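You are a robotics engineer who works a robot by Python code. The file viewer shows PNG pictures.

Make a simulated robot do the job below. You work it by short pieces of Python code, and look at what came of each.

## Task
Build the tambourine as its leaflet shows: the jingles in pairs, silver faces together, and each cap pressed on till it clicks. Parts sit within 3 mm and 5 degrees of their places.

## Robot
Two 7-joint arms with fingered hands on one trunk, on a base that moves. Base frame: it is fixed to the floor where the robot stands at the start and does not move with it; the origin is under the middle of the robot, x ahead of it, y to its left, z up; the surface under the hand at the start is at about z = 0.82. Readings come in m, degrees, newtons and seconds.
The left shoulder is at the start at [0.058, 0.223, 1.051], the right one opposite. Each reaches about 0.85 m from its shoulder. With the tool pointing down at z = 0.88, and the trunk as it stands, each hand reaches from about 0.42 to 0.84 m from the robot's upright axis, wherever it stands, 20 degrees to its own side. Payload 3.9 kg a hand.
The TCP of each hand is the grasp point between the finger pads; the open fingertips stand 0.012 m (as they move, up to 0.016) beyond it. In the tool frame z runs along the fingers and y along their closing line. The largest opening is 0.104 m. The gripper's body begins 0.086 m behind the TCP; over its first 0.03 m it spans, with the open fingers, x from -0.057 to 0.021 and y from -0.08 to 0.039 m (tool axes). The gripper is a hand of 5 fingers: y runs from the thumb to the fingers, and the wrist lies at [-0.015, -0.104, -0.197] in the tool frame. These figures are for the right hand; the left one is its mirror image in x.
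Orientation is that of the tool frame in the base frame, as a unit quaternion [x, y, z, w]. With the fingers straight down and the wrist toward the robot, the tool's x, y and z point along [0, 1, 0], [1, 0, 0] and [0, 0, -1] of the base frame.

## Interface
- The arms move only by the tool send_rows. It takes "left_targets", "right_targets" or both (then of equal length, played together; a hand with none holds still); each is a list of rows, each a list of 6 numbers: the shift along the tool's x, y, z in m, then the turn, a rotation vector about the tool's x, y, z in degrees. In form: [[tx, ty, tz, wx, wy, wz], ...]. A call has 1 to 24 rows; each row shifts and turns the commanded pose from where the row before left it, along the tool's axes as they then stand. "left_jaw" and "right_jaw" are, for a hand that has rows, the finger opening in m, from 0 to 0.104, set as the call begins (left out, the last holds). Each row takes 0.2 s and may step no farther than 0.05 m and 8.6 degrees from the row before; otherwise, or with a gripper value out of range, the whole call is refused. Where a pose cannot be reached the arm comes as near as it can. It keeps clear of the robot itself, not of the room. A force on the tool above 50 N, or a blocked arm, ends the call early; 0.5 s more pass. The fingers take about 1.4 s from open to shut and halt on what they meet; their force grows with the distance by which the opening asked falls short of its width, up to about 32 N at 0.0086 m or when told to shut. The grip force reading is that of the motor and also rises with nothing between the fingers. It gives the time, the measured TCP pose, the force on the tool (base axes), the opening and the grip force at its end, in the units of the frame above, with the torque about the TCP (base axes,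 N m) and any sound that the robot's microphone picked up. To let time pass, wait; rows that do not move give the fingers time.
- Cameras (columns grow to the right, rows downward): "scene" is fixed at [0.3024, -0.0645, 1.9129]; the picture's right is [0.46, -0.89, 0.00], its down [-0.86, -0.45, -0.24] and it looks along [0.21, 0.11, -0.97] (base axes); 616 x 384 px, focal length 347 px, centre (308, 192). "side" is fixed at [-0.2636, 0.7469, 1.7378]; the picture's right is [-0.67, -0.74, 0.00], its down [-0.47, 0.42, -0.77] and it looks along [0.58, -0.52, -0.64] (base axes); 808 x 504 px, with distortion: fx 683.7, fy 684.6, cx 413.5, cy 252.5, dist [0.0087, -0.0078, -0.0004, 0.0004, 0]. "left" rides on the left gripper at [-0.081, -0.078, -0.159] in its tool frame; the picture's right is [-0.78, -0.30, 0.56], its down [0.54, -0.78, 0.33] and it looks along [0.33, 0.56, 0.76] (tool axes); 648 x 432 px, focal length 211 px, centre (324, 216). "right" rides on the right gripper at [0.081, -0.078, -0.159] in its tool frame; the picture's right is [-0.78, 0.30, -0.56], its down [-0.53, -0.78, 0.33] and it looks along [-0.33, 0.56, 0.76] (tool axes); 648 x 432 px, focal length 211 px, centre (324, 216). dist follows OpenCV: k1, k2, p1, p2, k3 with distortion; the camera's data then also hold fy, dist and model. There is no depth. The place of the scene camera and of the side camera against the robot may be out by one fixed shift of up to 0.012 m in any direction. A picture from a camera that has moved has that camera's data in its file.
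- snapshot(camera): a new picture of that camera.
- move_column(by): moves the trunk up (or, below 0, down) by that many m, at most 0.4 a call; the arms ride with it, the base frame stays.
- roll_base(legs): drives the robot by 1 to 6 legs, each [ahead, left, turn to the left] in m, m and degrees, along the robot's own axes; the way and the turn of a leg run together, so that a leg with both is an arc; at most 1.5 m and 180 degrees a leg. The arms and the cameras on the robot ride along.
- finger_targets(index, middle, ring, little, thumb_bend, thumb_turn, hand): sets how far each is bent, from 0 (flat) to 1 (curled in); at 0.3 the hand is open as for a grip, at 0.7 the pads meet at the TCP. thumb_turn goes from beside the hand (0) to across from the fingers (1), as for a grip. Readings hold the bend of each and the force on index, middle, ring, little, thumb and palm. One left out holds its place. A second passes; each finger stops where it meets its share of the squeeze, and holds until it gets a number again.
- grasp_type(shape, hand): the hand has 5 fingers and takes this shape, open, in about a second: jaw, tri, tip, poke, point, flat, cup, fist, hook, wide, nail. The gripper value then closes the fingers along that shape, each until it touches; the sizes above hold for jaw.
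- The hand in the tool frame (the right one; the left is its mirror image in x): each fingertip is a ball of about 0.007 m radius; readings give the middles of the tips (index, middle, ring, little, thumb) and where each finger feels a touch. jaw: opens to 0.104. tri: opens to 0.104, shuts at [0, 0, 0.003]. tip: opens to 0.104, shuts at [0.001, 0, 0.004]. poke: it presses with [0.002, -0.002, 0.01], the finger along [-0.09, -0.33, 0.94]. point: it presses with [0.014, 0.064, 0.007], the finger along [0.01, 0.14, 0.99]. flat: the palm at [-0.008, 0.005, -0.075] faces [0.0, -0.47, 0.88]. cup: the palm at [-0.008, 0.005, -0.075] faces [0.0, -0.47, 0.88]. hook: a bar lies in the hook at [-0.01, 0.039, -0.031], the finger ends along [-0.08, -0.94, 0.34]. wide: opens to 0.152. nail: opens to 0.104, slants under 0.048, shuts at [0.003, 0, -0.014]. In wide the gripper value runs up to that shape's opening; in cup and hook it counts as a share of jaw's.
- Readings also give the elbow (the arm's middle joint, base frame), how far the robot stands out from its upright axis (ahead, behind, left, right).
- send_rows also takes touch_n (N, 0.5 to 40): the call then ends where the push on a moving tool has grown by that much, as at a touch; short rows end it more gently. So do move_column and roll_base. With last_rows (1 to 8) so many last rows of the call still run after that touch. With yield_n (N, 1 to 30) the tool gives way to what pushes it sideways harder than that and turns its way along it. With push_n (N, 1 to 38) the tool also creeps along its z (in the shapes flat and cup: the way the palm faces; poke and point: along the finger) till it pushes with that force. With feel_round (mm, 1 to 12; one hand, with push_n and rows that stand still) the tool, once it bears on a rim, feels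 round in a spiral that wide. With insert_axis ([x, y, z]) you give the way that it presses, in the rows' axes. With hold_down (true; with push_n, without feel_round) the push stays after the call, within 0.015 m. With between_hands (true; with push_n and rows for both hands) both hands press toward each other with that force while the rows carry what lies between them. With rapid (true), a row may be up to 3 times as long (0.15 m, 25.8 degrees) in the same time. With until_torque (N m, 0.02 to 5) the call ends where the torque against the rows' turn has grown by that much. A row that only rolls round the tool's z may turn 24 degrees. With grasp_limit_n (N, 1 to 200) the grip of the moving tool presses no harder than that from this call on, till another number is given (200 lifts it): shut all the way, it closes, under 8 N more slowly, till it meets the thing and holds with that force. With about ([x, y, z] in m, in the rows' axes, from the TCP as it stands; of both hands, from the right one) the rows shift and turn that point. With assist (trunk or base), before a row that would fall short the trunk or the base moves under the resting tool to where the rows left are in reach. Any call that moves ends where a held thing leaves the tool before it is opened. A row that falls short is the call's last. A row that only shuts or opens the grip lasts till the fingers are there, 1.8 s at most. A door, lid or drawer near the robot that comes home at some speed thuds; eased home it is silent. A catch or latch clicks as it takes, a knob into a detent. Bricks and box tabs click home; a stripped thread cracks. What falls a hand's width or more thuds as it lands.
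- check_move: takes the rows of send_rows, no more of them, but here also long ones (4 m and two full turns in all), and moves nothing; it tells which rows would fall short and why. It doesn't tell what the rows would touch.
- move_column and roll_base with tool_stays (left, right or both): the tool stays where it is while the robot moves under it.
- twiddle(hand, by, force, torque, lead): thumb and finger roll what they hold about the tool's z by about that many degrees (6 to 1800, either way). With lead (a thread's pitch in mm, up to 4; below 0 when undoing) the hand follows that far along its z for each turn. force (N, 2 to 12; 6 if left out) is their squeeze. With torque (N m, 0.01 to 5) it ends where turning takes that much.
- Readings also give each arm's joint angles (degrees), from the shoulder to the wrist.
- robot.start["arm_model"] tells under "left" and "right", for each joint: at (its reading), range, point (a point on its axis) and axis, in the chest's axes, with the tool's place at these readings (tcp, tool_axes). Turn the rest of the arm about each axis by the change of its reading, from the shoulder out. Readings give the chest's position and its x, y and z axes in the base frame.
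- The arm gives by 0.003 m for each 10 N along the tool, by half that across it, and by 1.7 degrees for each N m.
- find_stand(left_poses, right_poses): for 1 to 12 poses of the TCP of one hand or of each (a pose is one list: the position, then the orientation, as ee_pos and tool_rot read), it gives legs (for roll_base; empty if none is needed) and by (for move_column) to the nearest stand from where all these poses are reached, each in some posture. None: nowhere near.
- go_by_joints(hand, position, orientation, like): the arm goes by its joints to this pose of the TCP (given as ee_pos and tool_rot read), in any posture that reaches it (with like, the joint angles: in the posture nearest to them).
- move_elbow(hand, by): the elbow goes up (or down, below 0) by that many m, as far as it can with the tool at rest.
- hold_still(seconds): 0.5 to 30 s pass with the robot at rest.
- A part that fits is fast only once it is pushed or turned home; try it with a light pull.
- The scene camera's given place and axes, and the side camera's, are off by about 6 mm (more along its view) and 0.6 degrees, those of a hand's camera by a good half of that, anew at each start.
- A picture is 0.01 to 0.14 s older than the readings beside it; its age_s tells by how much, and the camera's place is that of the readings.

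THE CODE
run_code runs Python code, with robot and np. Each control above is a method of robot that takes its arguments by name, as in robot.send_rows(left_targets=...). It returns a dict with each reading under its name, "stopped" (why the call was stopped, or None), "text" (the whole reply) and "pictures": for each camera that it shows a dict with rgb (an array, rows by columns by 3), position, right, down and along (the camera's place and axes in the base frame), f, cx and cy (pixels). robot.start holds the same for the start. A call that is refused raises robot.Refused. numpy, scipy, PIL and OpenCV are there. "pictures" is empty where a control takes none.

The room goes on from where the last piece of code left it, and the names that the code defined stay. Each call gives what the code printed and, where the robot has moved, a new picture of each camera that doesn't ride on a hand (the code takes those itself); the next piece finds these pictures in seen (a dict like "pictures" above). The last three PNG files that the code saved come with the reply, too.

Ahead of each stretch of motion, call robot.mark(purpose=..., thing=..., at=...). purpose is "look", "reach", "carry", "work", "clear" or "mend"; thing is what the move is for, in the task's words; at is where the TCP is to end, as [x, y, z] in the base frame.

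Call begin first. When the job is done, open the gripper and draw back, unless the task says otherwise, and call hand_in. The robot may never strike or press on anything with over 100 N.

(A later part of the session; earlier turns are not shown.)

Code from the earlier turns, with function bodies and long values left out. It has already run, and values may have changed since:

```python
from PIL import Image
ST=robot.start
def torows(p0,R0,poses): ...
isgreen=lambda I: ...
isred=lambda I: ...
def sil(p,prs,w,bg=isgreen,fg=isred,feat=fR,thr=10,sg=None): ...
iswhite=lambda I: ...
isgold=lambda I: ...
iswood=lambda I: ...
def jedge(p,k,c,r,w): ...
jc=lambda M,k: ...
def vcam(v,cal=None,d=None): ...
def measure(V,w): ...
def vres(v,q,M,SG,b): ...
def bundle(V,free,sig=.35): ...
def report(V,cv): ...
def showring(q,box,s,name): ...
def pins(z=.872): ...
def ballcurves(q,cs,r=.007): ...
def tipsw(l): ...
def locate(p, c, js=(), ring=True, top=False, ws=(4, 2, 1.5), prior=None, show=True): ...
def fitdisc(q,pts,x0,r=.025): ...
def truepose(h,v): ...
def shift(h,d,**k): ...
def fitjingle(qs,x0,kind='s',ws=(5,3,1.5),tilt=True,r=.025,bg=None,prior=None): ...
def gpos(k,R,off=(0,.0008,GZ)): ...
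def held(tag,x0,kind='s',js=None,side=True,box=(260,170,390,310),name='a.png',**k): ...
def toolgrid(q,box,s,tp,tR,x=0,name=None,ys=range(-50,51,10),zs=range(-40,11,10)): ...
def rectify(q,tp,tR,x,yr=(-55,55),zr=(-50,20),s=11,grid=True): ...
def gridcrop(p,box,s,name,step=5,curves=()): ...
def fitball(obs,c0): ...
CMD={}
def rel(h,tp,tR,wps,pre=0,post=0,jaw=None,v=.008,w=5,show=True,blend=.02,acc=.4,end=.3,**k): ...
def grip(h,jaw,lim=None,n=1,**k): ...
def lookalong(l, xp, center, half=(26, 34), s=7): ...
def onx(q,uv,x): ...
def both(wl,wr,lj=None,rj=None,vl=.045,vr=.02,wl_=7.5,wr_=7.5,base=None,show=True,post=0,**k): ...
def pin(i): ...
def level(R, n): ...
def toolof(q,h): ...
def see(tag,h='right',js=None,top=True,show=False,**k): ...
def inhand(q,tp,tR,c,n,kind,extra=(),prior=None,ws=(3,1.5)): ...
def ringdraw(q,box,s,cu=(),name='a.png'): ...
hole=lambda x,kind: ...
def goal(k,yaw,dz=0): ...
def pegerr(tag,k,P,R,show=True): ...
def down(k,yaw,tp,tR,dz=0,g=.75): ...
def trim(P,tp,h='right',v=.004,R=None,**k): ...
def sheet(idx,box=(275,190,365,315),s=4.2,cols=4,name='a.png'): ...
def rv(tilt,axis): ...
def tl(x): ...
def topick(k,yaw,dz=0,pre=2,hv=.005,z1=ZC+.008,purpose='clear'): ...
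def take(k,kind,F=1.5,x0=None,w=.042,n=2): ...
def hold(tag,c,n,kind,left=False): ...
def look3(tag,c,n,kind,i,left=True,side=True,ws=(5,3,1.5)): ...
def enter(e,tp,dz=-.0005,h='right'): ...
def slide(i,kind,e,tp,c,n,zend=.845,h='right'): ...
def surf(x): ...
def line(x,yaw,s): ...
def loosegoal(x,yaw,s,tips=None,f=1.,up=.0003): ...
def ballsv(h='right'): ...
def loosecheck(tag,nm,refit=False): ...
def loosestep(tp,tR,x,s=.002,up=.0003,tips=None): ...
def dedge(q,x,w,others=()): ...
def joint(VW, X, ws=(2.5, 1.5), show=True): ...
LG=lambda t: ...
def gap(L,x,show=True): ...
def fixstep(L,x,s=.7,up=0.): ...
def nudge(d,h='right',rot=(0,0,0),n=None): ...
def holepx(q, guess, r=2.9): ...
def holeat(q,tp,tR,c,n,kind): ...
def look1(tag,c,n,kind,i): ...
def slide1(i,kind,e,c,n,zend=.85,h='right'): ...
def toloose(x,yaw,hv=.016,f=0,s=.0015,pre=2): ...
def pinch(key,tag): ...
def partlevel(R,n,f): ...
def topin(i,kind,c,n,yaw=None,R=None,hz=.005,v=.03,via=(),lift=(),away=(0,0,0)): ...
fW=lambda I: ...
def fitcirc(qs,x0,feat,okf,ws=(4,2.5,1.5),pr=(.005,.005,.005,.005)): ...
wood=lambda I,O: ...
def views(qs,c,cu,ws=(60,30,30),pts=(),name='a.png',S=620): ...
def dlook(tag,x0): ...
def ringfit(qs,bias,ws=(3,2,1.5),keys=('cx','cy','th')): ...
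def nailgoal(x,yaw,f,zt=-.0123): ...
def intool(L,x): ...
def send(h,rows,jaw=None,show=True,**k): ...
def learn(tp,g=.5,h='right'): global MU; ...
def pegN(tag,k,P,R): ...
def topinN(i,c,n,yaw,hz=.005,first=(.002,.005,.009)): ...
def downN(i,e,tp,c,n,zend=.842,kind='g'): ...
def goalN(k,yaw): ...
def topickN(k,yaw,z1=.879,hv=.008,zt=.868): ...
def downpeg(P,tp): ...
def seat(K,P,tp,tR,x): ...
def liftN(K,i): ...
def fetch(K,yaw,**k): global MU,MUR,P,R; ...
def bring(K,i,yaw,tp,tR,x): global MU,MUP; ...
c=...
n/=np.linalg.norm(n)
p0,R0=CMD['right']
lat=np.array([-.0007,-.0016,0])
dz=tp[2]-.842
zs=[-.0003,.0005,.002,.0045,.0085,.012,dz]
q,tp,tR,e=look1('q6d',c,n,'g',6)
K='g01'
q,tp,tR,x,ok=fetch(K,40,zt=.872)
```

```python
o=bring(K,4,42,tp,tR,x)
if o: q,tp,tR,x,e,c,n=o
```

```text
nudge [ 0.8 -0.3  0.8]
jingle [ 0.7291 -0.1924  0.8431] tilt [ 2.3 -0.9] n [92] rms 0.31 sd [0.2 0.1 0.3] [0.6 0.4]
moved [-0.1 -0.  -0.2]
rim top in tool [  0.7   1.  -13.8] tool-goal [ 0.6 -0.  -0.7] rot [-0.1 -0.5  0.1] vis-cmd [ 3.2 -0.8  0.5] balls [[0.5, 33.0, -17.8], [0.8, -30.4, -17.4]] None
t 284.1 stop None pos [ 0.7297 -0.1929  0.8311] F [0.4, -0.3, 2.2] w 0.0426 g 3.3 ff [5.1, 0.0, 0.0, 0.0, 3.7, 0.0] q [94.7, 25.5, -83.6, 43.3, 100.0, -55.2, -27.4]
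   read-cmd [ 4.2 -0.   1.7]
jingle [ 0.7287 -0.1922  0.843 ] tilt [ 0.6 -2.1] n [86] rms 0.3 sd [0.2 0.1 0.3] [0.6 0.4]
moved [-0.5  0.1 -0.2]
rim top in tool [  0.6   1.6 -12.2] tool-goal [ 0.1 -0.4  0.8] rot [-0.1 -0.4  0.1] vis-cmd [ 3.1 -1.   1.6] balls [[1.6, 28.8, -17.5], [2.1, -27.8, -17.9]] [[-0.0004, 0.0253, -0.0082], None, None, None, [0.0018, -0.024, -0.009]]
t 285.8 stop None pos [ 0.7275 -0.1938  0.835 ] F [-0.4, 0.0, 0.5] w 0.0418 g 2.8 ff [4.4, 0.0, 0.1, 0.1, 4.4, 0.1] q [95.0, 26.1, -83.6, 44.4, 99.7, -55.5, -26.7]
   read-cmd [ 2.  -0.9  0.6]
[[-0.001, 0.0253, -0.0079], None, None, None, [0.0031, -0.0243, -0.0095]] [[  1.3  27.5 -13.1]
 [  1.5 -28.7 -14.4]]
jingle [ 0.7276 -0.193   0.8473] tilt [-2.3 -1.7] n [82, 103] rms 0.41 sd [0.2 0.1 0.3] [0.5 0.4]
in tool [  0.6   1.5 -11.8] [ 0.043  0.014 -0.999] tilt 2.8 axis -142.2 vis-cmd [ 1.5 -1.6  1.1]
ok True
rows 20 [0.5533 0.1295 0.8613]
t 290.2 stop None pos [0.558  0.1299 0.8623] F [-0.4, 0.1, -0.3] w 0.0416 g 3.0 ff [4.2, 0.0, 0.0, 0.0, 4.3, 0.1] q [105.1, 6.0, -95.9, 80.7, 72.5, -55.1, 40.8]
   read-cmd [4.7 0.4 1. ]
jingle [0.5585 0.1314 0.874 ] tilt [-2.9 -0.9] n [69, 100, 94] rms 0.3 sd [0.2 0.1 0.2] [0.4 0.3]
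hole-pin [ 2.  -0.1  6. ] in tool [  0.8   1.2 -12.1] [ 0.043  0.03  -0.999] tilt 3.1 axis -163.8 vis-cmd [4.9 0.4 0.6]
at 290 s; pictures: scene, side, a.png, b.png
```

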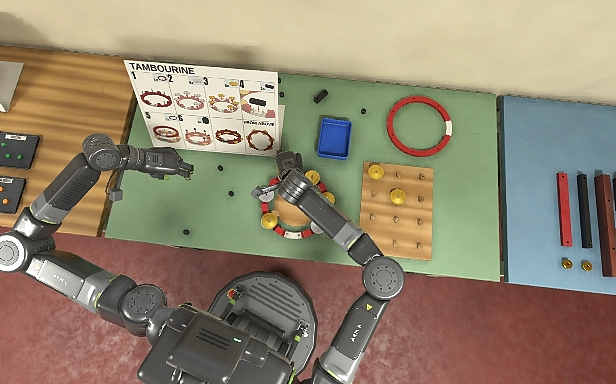

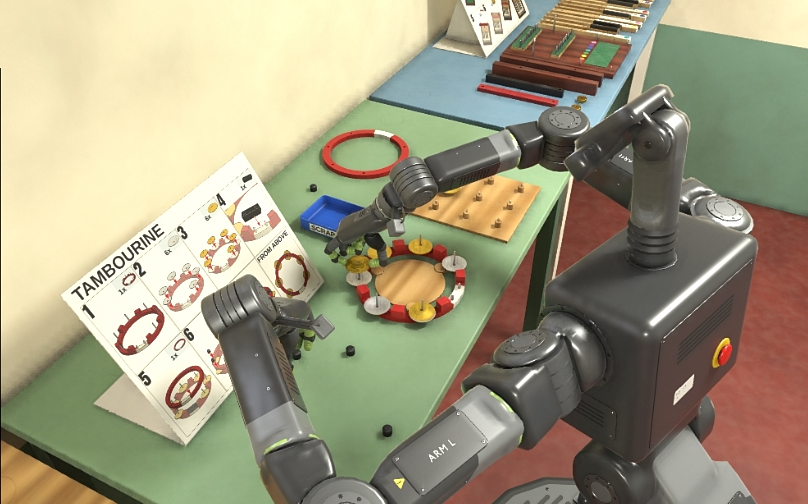

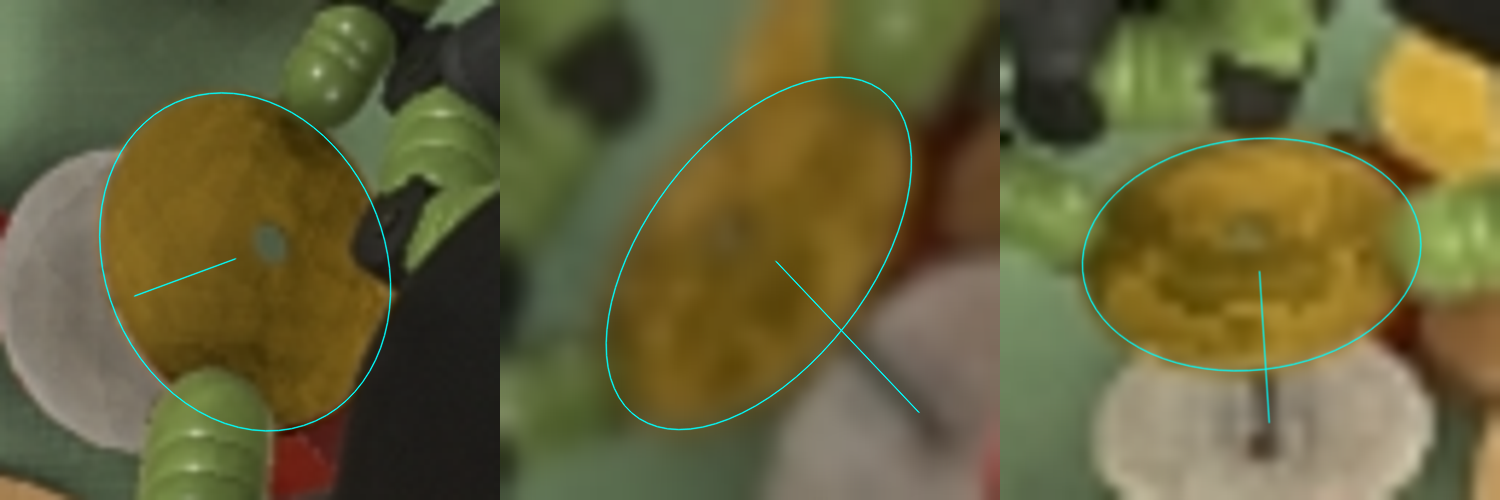

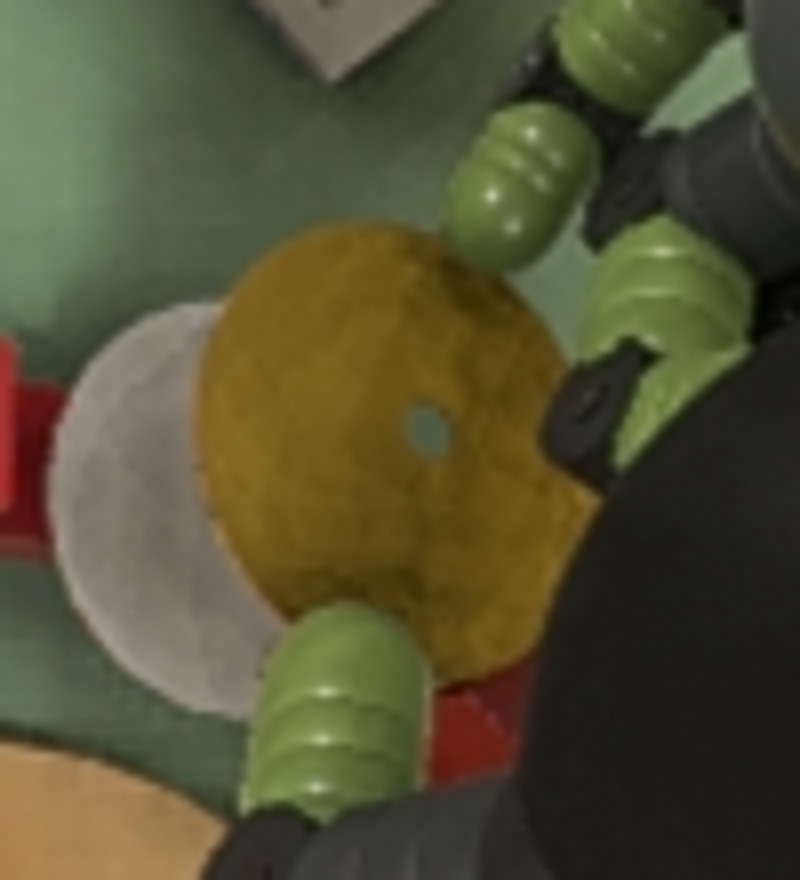

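```python
e=e-np.array([.0003,.0003,0])
q,tp,tR,e=downN(4,e,tp,c,n)
```

```text
t 292.2 stop None pos [0.5557 0.1302 0.8419] F [1.1, 0.4, -0.8] w 0.0416 g 3.2 ff [4.3, 0.0, 0.0, 0.0, 4.3, 0.0] q [103.1, 6.1, -96.9, 81.2, 70.0, -53.8, 42.1]
   read-cmd [3.8 0.2 0.5]
hole-pin [ -0.1  -0.6 -14. ] vis-cmd [ 4.2 -0.4  0.5] [[-0.0006, 0.0254, -0.0086], None, None, None, [0.0024, -0.0243, -0.0093]]
at 292 s; pictures: scene, side, a.png
```

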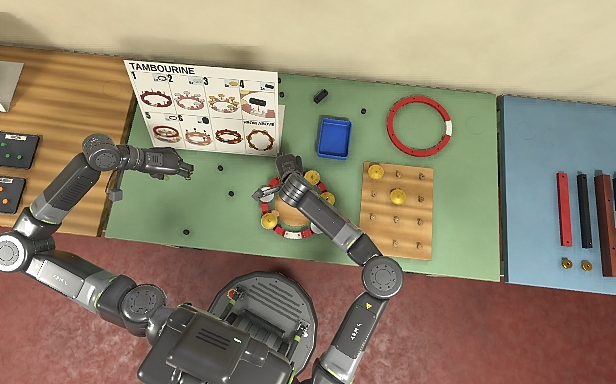

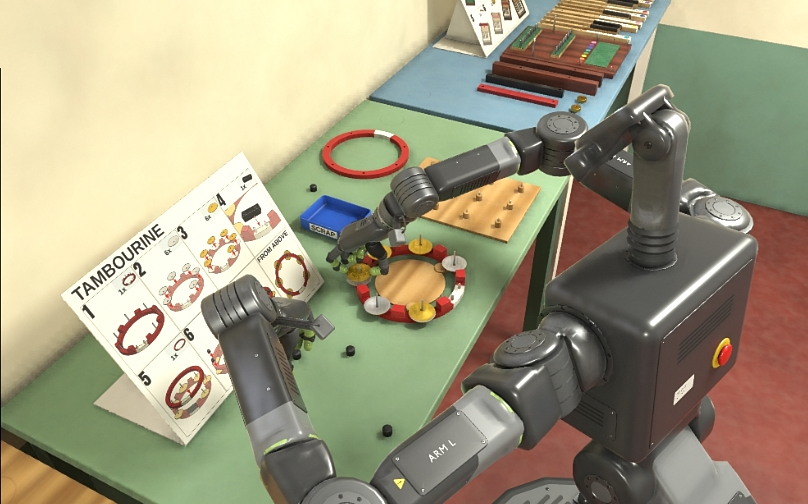

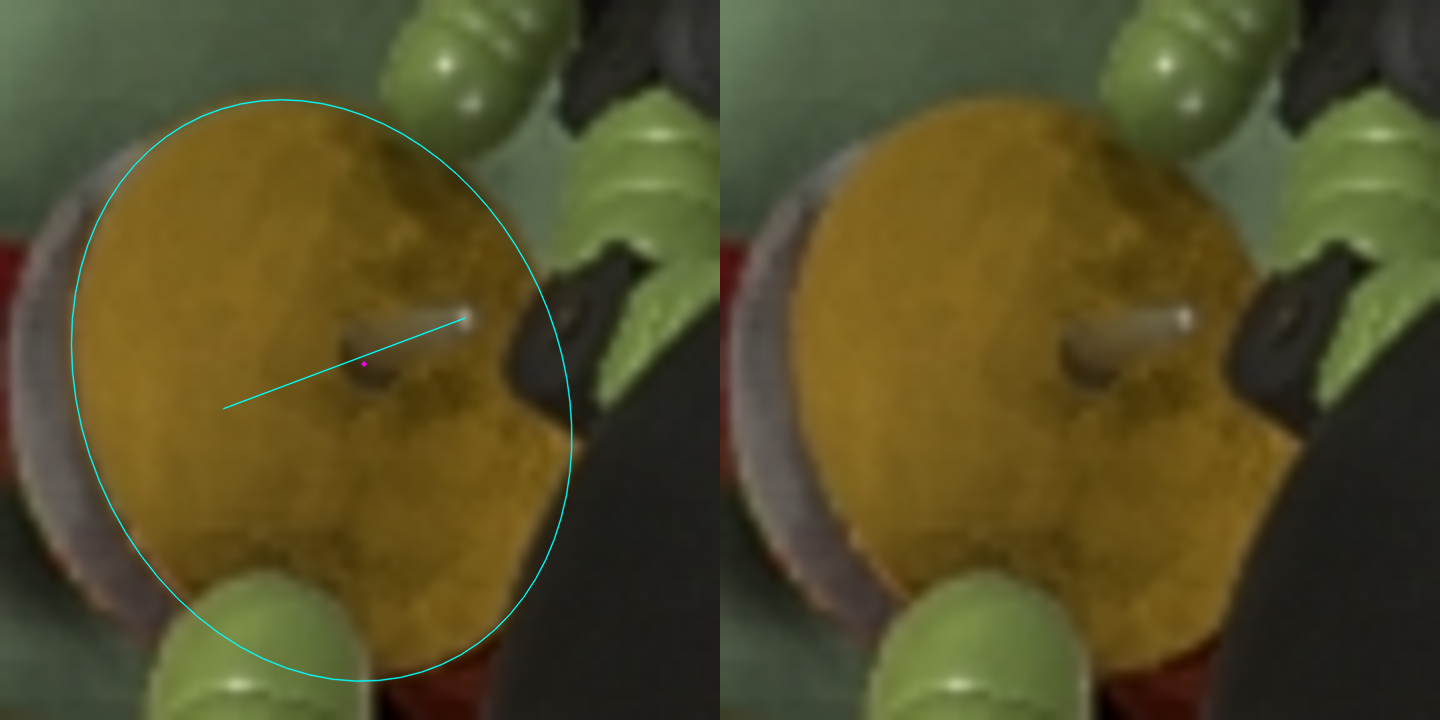

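```python
MUR=np.array([.0025,-.0008,.0006]); K='g11'; q,tp,tR,x,ok=fetch(K,60,zt=.870)
```

```text
rows 14
t 296.5 stop None pos [ 0.6593 -0.2203  0.8374] F [0.5, 0.7, -0.5] w 0.0486 g 0.1 ff [0.1, 0.1, 0.0, 0.0, 0.1, 0.0] q [93.5, 37.9, -81.5, 59.0, 109.2, -63.0, -45.0]
   read-cmd [ 2.7 -0.1 -0.2]
jingle [ 0.6595 -0.2196  0.8431] tilt [ 0.2 -1.3] n [99] rms 0.18 sd [0.2 0.1 0.3] [0.5 0.4]
moved [ 0.1  0.1 -0.2]
rim top in tool [ 0.8  1.  -6.5] tool-goal [0.5 0.1 6.5] rot [-0.2 -0.   0.3] vis-cmd [ 3.  -0.7 -0.9] balls [[1.3, 33.2, -15.6], [-0.3, -30.2, -17.4]] None
   step [-0.4 -0.1 -6.8]
t 297.8 stop None pos [ 0.6585 -0.2213  0.83  ] F [-0.5, 0.3, 0.0] w 0.0486 g 0.0 ff [0.1, 0.0, 0.1, 0.0, 0.0, 0.0] q [92.8, 38.2, -81.4, 59.3, 109.0, -62.5, -45.2]
   read-cmd [ 2.4 -1.  -0.8]
jingle [ 0.6595 -0.2196  0.8431] tilt [ 0.8 -0.6] n [91] rms 0.27 sd [0.2 0.1 0.3] [0.5 0.4]
moved [ 0.2  0.1 -0.1]
rim top in tool [  0.1   2.9 -12. ] tool-goal [-1.  -1.1  1. ] rot [-0.1 -0.1  0.4] vis-cmd [ 1.9 -1.9  0.4] balls [[1.3, 33.2, -15.6], [-0.3, -30.2, -17.4]] None
at 298 s; pictures: scene, side, a.png
```

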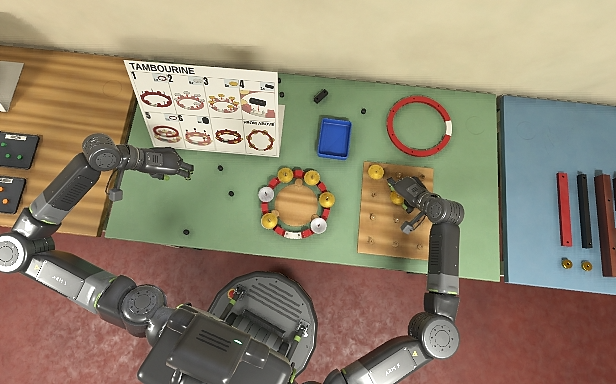

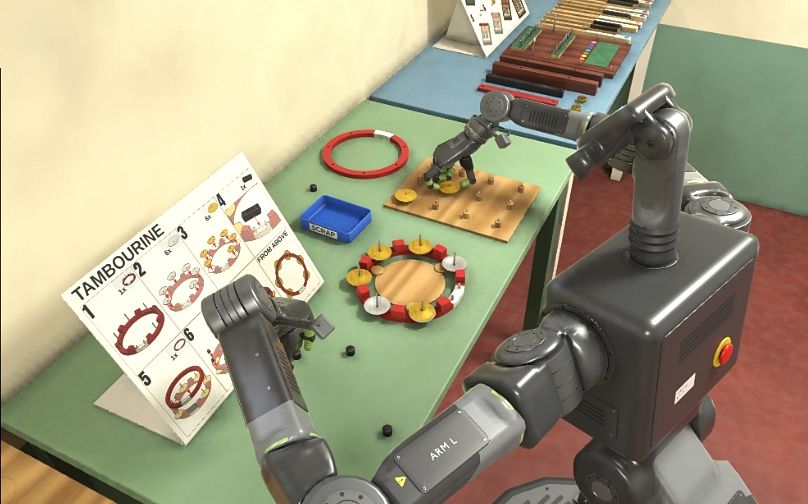

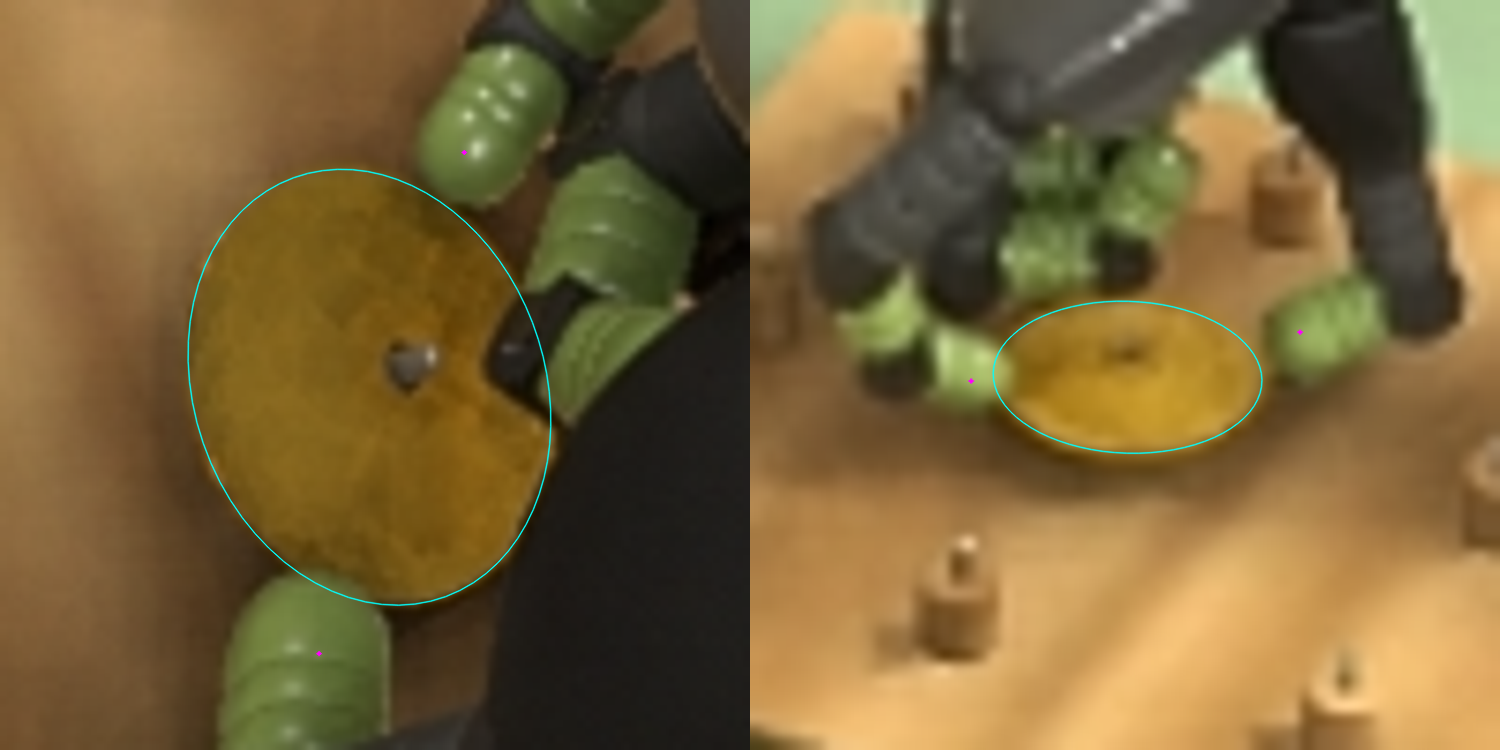

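```python
MUP=np.array([.0033,-.0005,.0003]); o=bring(K,1,66,tp,tR,x)
if o: q,tp,tR,x,e,c,n=o
```

```text
nudge [-0.4  1.6  1.1]
jingle [ 0.6594 -0.2198  0.8432] tilt [ 1.4 -0.2] n [90] rms 0.29 sd [0.2 0.1 0.3] [0.6 0.5]
moved [-0.  -0.1 -0.1]
rim top in tool [  0.4   0.6 -12.1] tool-goal [0.4 0.7 0.9] rot [-0.1 -0.1  0.4] vis-cmd [ 2.3 -1.1  1.2] balls [[1.3, 33.2, -15.6], [-0.3, -30.2, -17.4]] None
t 299.6 stop None pos [ 0.6589 -0.2205  0.8307] F [-0.4, -0.6, 3.4] w 0.0421 g 3.2 ff [3.6, 0.0, 0.0, 0.0, 3.8, 0.0] q [92.8, 37.9, -81.3, 58.9, 109.0, -62.5, -45.3]
   read-cmd [ 1.9 -0.8  1.4]
jingle [ 0.6595 -0.2197  0.8432] tilt [ 1.8 -0.9] n [86] rms 0.29 sd [0.2 0.1 0.3] [0.6 0.4]
moved [ 0.1 -0.  -0.1]
rim top in tool [  0.6   1.5 -11.5] tool-goal [ 0.1 -0.2  1.5] rot [-0.1 -0.1  0.4] vis-cmd [ 2.2 -1.5  2.4] balls [[0.5, 29.6, -17.2], [1.4, -27.0, -18.1]] [[0.0002, 0.0252, -0.0086], None, None, None, [0.0011, -0.0242, -0.0087]]
t 301.1 stop None pos [ 0.6589 -0.219   0.8346] F [-0.4, 0.3, -0.3] w 0.0417 g 2.9 ff [4.0, 0.0, 0.1, 0.0, 3.8, 0.1] q [93.1, 38.0, -81.2, 59.3, 108.8, -62.7, -44.7]
   read-cmd [1.9 0.7 0.3]
[[-0.001, 0.0242, -0.0081], None, None, None, [0.0026, -0.0242, -0.0079]] [[  0.8  28.3 -14.1]
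 [  0.3 -29.4 -14.1]]
jingle [ 0.6592 -0.2186  0.8452] tilt [ 1.3 -2.6] n [86, 107] rms 0.31 sd [0.2 0.1 0.2] [0.5 0.4]
in tool [  0.3   1.5 -11. ] [ 0.026 -0.03  -0.999] tilt 2.9 axis -64.3 vis-cmd [ 1.8 -0.2 -0.1]
ok True
rows 17 [ 0.4584 -0.0396  0.8617]
t 304.9 stop None pos [ 0.4612 -0.0382  0.8599] F [-0.2, -0.9, -0.1] w 0.0414 g 3.0 ff [3.7, 0.0, 0.0, 0.0, 2.2, 0.1] q [99.4, 41.2, -89.6, 112.9, 85.9, -53.1, 7.3]
   read-cmd [ 2.8  1.4 -1.8]
jingle [ 0.4613 -0.0378  0.8718] tilt [-2.6 -7.3] n [59, 82, 93] rms 0.27 sd [0.1 0.1 0.1] [0.3 0.4]
hole-pin [-1.1  1.2  3.8] in tool [  0.5   1.8 -11.4] [ 0.136 -0.003 -0.991] tilt 7.7 axis -109.7 vis-cmd [ 2.7  0.1 -1.3]
at 305 s; pictures: scene, side, a.png, b.png
```

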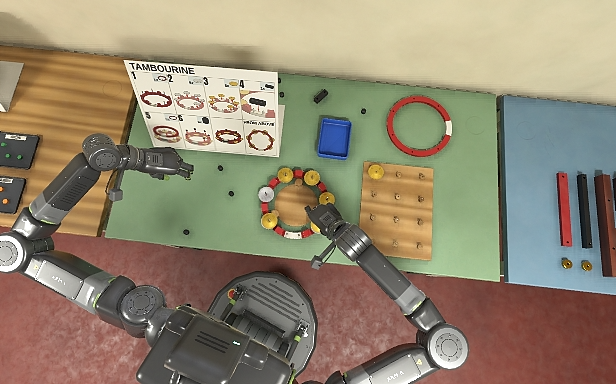

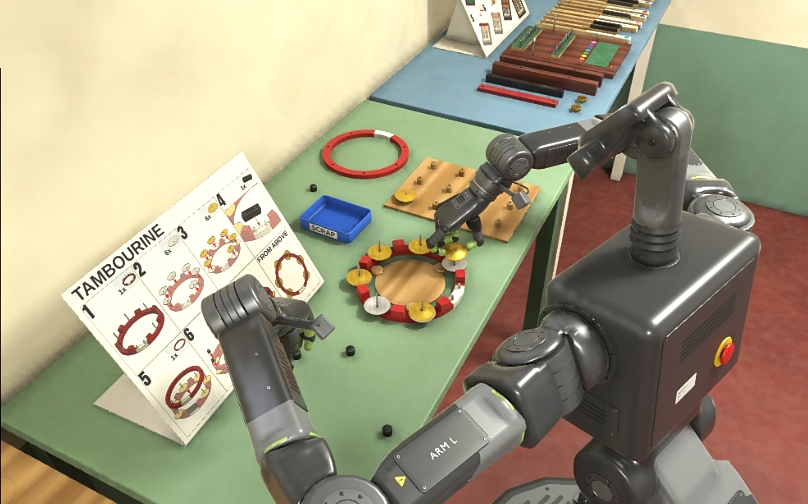

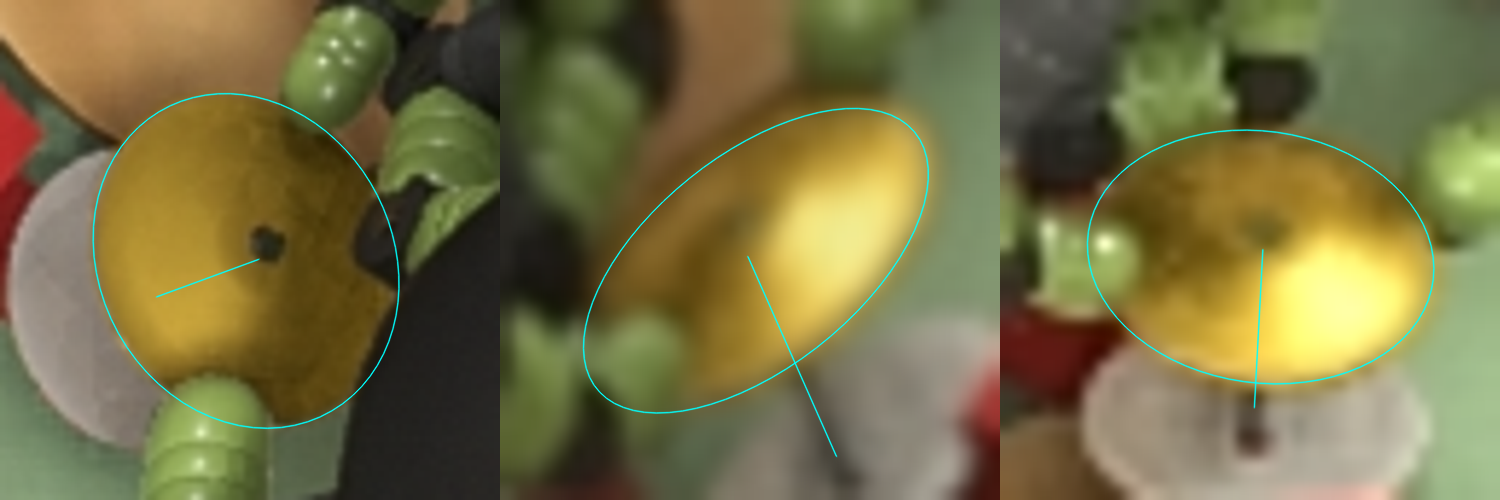

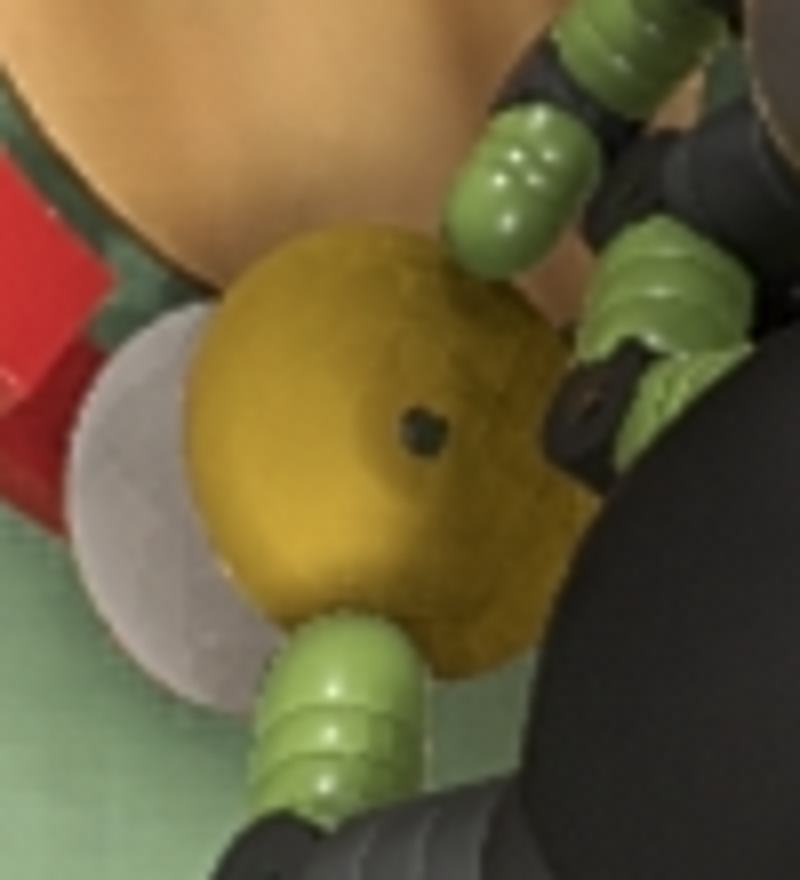

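```python
print(ST.get('right_touch'))
q,tp,tR,e=downN(1,e,tp,c,n)
```

```text
[[-0.0004, 0.0253, -0.008], None, None, None, [0.0016, -0.0242, -0.0079]]
t 306.8 stop None pos [ 0.4633 -0.0403  0.8438] F [-0.5, 0.3, 0.0] w 0.0414 g 2.6 ff [3.9, 0.1, 0.1, 0.0, 2.4, 0.1] q [97.5, 41.3, -90.3, 112.4, 84.1, -51.8, 6.8]
   read-cmd [3.9 0.5 0.5]
hole-pin [  1.1   0.1 -12.7] vis-cmd [3.9 0.1 0.7] [[-0.0002, 0.0255, -0.0082], None, None, None, [0.0013, -0.0241, -0.0079]]
at 307 s; pictures: scene, side, a.png
```

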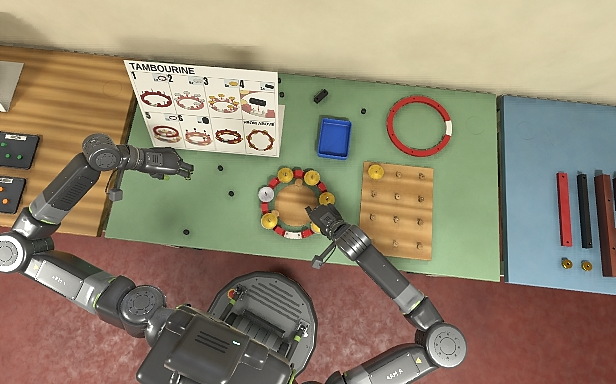

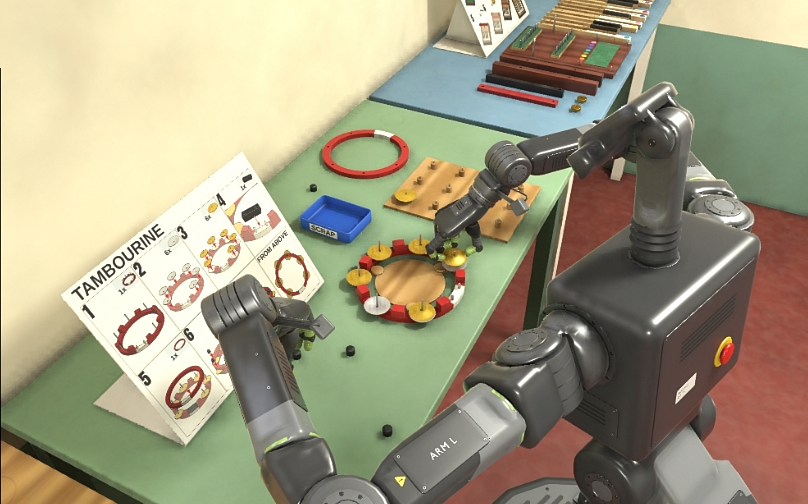

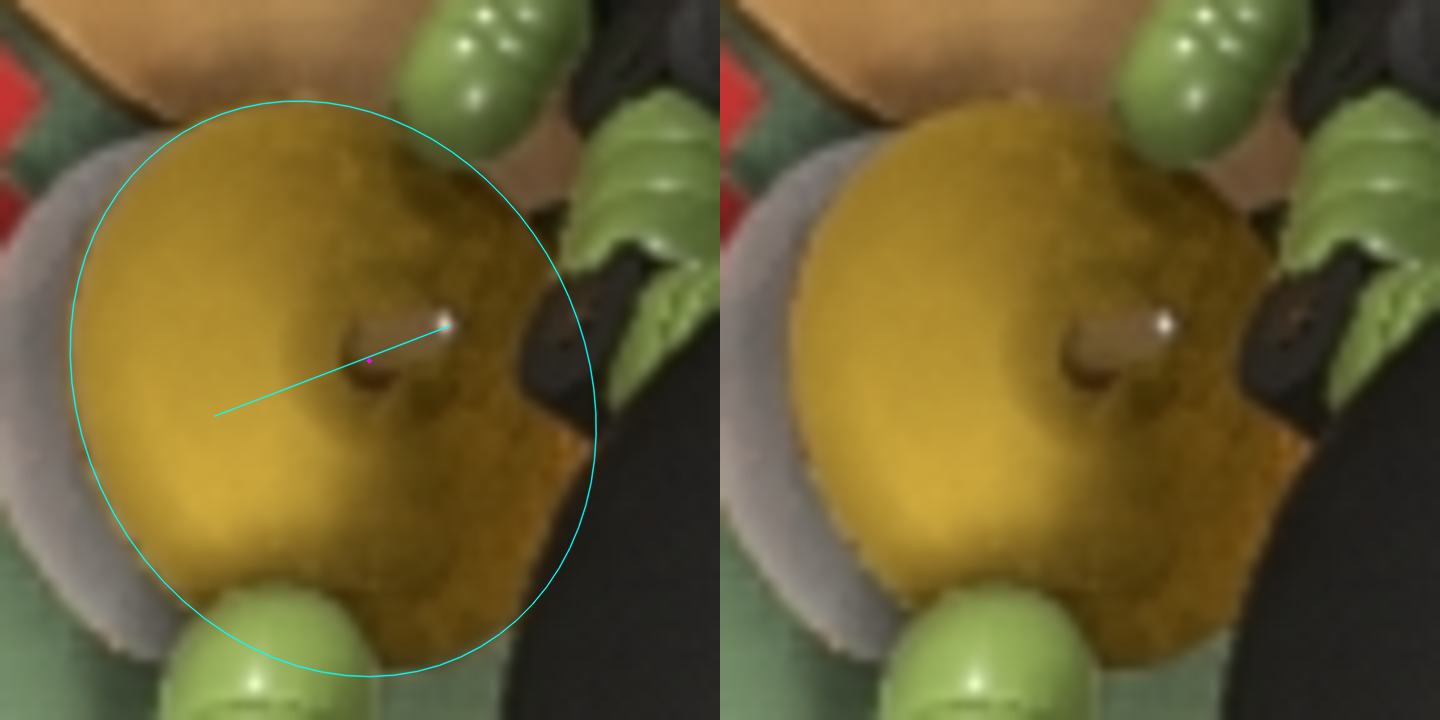

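```python
MUR=np.array([.0025,-.0008,.0004]); K='g00'; q,tp,tR,x,ok=fetch(K,66,zt=.870)
Image.fromarray(q['rgb']).resize((1296,864),Image.BICUBIC).save('b.png')
```

```text
rows 11
t 310.4 stop None pos [ 0.6991 -0.1225  0.8376] F [0.3, 0.6, 0.2] w 0.0499 g 0.1 ff [0.1, 0.0, 0.1, 0.1, 0.0, 0.0] q [94.8, 17.3, -79.0, 36.0, 108.9, -67.6, -53.2]
   read-cmd [-0.1  0.6 -0.2]
jingle [ 0.7022 -0.1224  0.8431] tilt [ 0.3 -1.7] n [99] rms 0.19 sd [0.2 0.1 0.3] [0.5 0.4]
moved [ 0.4  0.1 -0.1]
rim top in tool [-1.5  1.  -4.4] tool-goal [-1.6  1.   8.6] rot [ 0.1 -0.   0.1] vis-cmd [0.9 0.2 1. ] balls [[1.0, 33.3, -16.1], [0.9, -31.0, -16.2]] None
   step [ 1.4 -0.8 -8.5]
t 311.9 stop None pos [ 0.7036 -0.124   0.8299] F [-0.2, 0.5, -0.7] w 0.0499 g 0.1 ff [0.1, 0.0, 0.0, 0.0, 0.1, 0.1] q [94.1, 16.3, -78.6, 33.4, 108.9, -67.6, -55.2]
   read-cmd [ 3.  -0.1  0.7]
jingle [ 0.702  -0.1225  0.8434] tilt [-1.3 -0.6] n [89] rms 0.22 sd [0.2 0.1 0.2] [0.5 0.4]
moved [0.2 0.1 0.1]
rim top in tool [  2.3   2.2 -13.3] tool-goal [ 1.4 -1.5 -0.3] rot [ 0.  -0.2  0.1] vis-cmd [ 2.6 -1.5  0.6] balls [[1.0, 33.3, -16.1], [0.9, -31.0, -16.2]] None
at 312 s; pictures: scene, side, a.png, b.png
```

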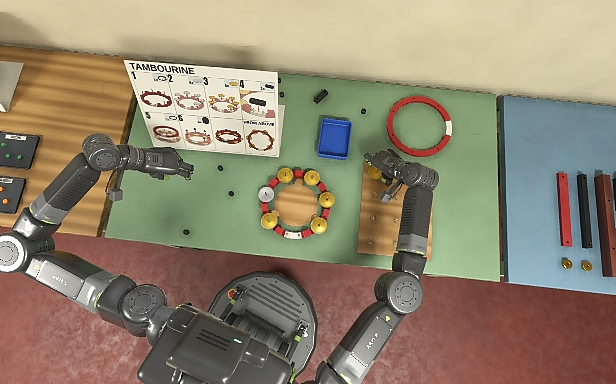

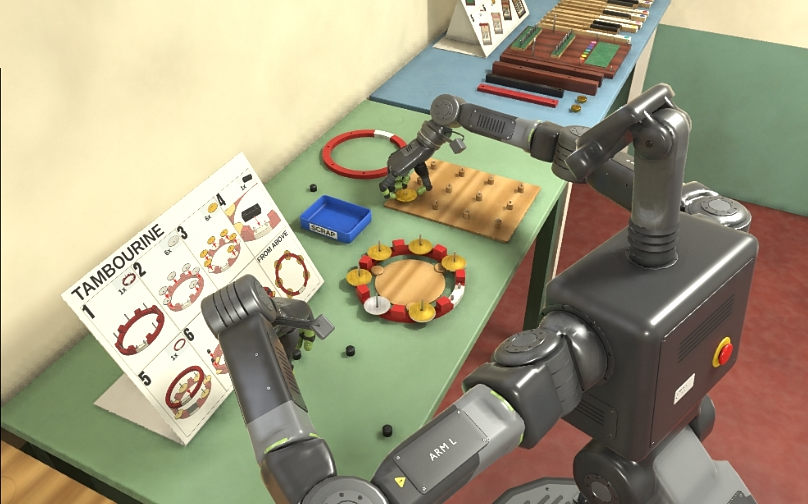

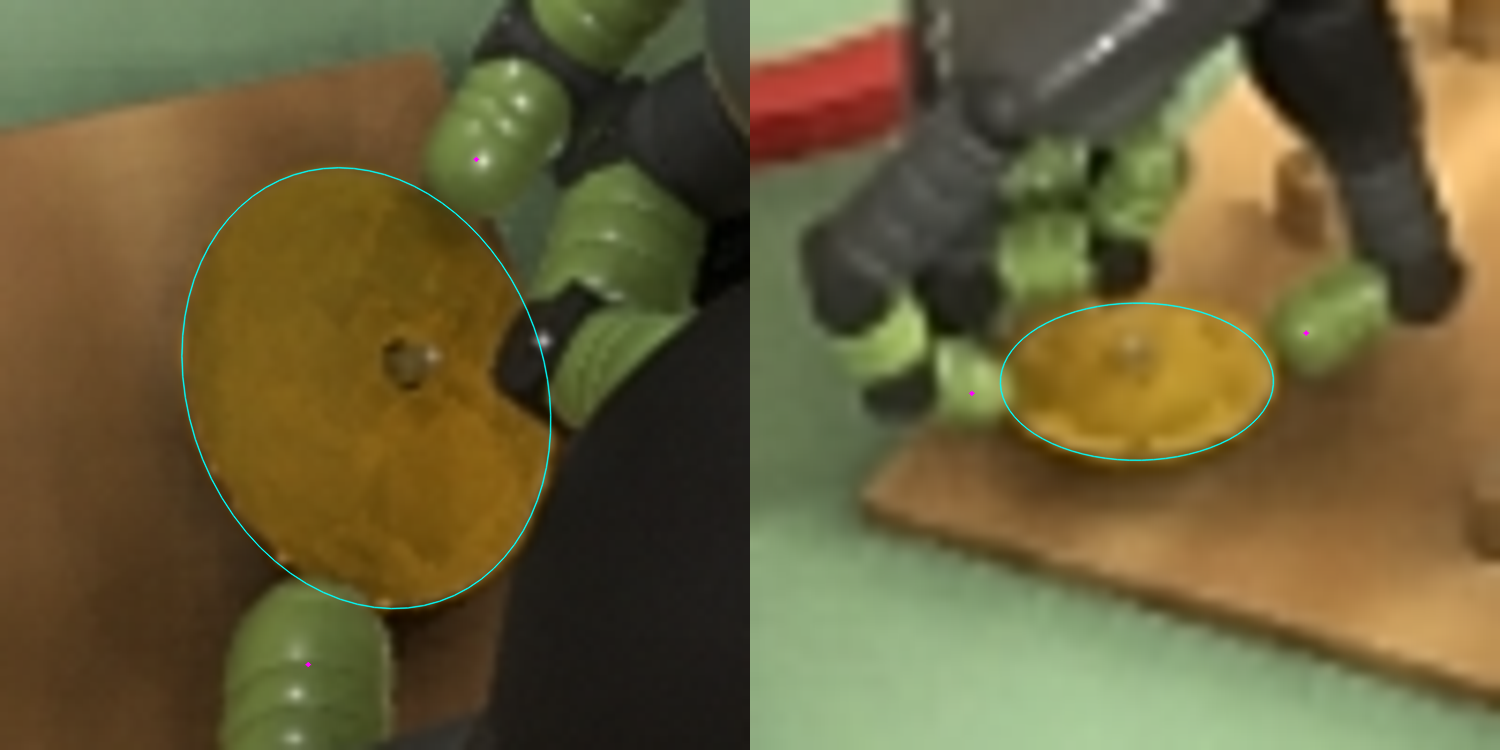

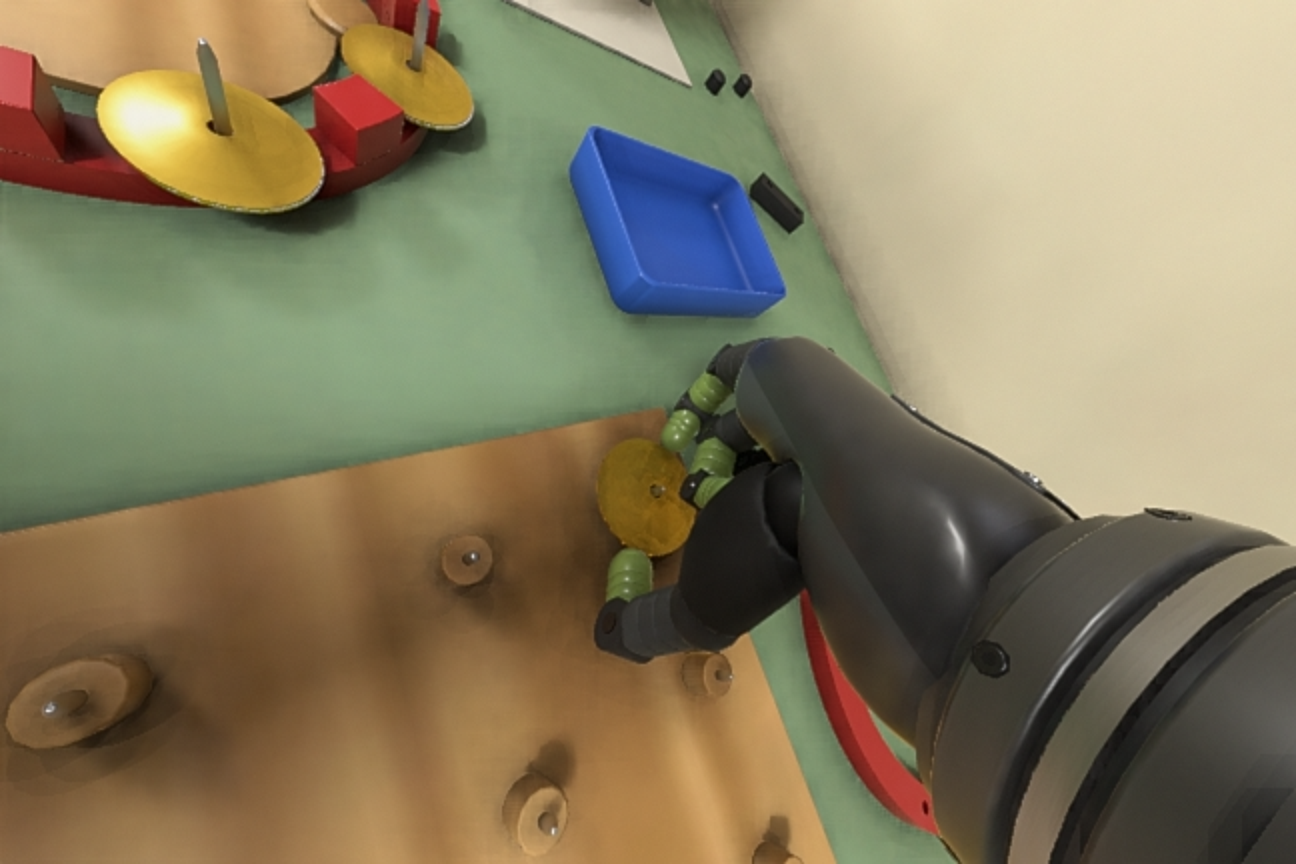

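```python
MUP=np.array([.0035,0,0]); o=bring(K,5,75,tp,tR,x)
if o: q,tp,tR,x,e,c,n=o
```

```text
nudge [ 1.8  0.9 -0.3]
jingle [ 0.702  -0.1226  0.8431] tilt [1.9 0.4] n [94] rms 0.32 sd [0.2 0.1 0.3] [0.5 0.5]
moved [ 0.1 -0.  -0.1]
rim top in tool [  0.5   1.4 -13.2] tool-goal [ 0.1 -0.1 -0.2] rot [ 0.2 -0.1  0.1] vis-cmd [ 2.5 -1.4  0.4] balls [[1.0, 33.3, -16.1], [0.9, -31.0, -16.2]] None
t 313.8 stop None pos [ 0.7018 -0.123   0.83  ] F [-1.1, -0.4, 2.6] w 0.0429 g 3.0 ff [3.0, 0.0, 0.0, 0.1, 3.6, 0.0] q [94.1, 16.7, -78.6, 34.4, 108.8, -67.3, -54.5]
   read-cmd [ 2.5 -0.5  0.3]
jingle [ 0.7017 -0.1228  0.8432] tilt [ 2.4 -0.1] n [86] rms 0.31 sd [0.2 0.1 0.3] [0.6 0.4]
moved [-0.1 -0.3 -0.1]
rim top in tool [  0.4   1.5 -12.3] tool-goal [ 0.  -0.1  0.7] rot [ 0.1 -0.1  0.1] vis-cmd [ 2.4 -1.5  1.1] balls [[0.6, 30.2, -16.7], [0.9, -27.0, -17.4]] [[0.0012, 0.0248, -0.0094], None, None, None, [0.0015, -0.0239, -0.0087]]
t 315.4 stop None pos [ 0.7012 -0.1225  0.835 ] F [0.4, 0.1, 0.3] w 0.0432 g 2.9 ff [3.1, 0.0, 0.1, 0.0, 3.1, 0.0] q [94.3, 17.0, -78.4, 35.1, 108.6, -67.3, -54.2]
   read-cmd [ 1.9 -0.   0.3]
[[-0.0012, 0.0252, -0.0098], None, None, None, [0.0013, -0.024, -0.0094]] [[  0.9  28.3 -13.2]
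 [  1.2 -28.4 -14.3]]
jingle [ 0.7034 -0.1227  0.846 ] tilt [ 1.1 -1.2] n [75, 110] rms 0.28 sd [0.2 0.1 0.2] [0.4 0.3]
in tool [ -0.    1.9 -11.2] [ 0.007 -0.014 -1.   ] tilt 1.6 axis -47.0 vis-cmd [ 3.3 -1.9  0. ]
ok True
rows 20 [0.4691 0.1541 0.8617]
t 319.9 stop None pos [0.4716 0.1538 0.8631] F [0.7, 0.1, -0.7] w 0.0421 g 2.6 ff [2.7, 0.0, 0.1, 0.0, 2.8, 0.0] q [102.4, 8.0, -91.9, 87.9, 88.9, -51.3, 6.7]
   read-cmd [ 2.5 -0.3  1.4]
jingle [0.4744 0.1542 0.8747] tilt [ 2.1 -1.7] n [75, 99, 107] rms 0.38 sd [0.1 0.1 0.1] [0.3 0.3]
hole-pin [ 1.3 -1.8  6.6] in tool [  0.    2.1 -11.8] [ 0.018 -0.038 -0.999] tilt 2.7 axis -38.7 vis-cmd [ 4.8 -1.9  1.1]
at 320 s; pictures: scene, side, a.png, b.png
```

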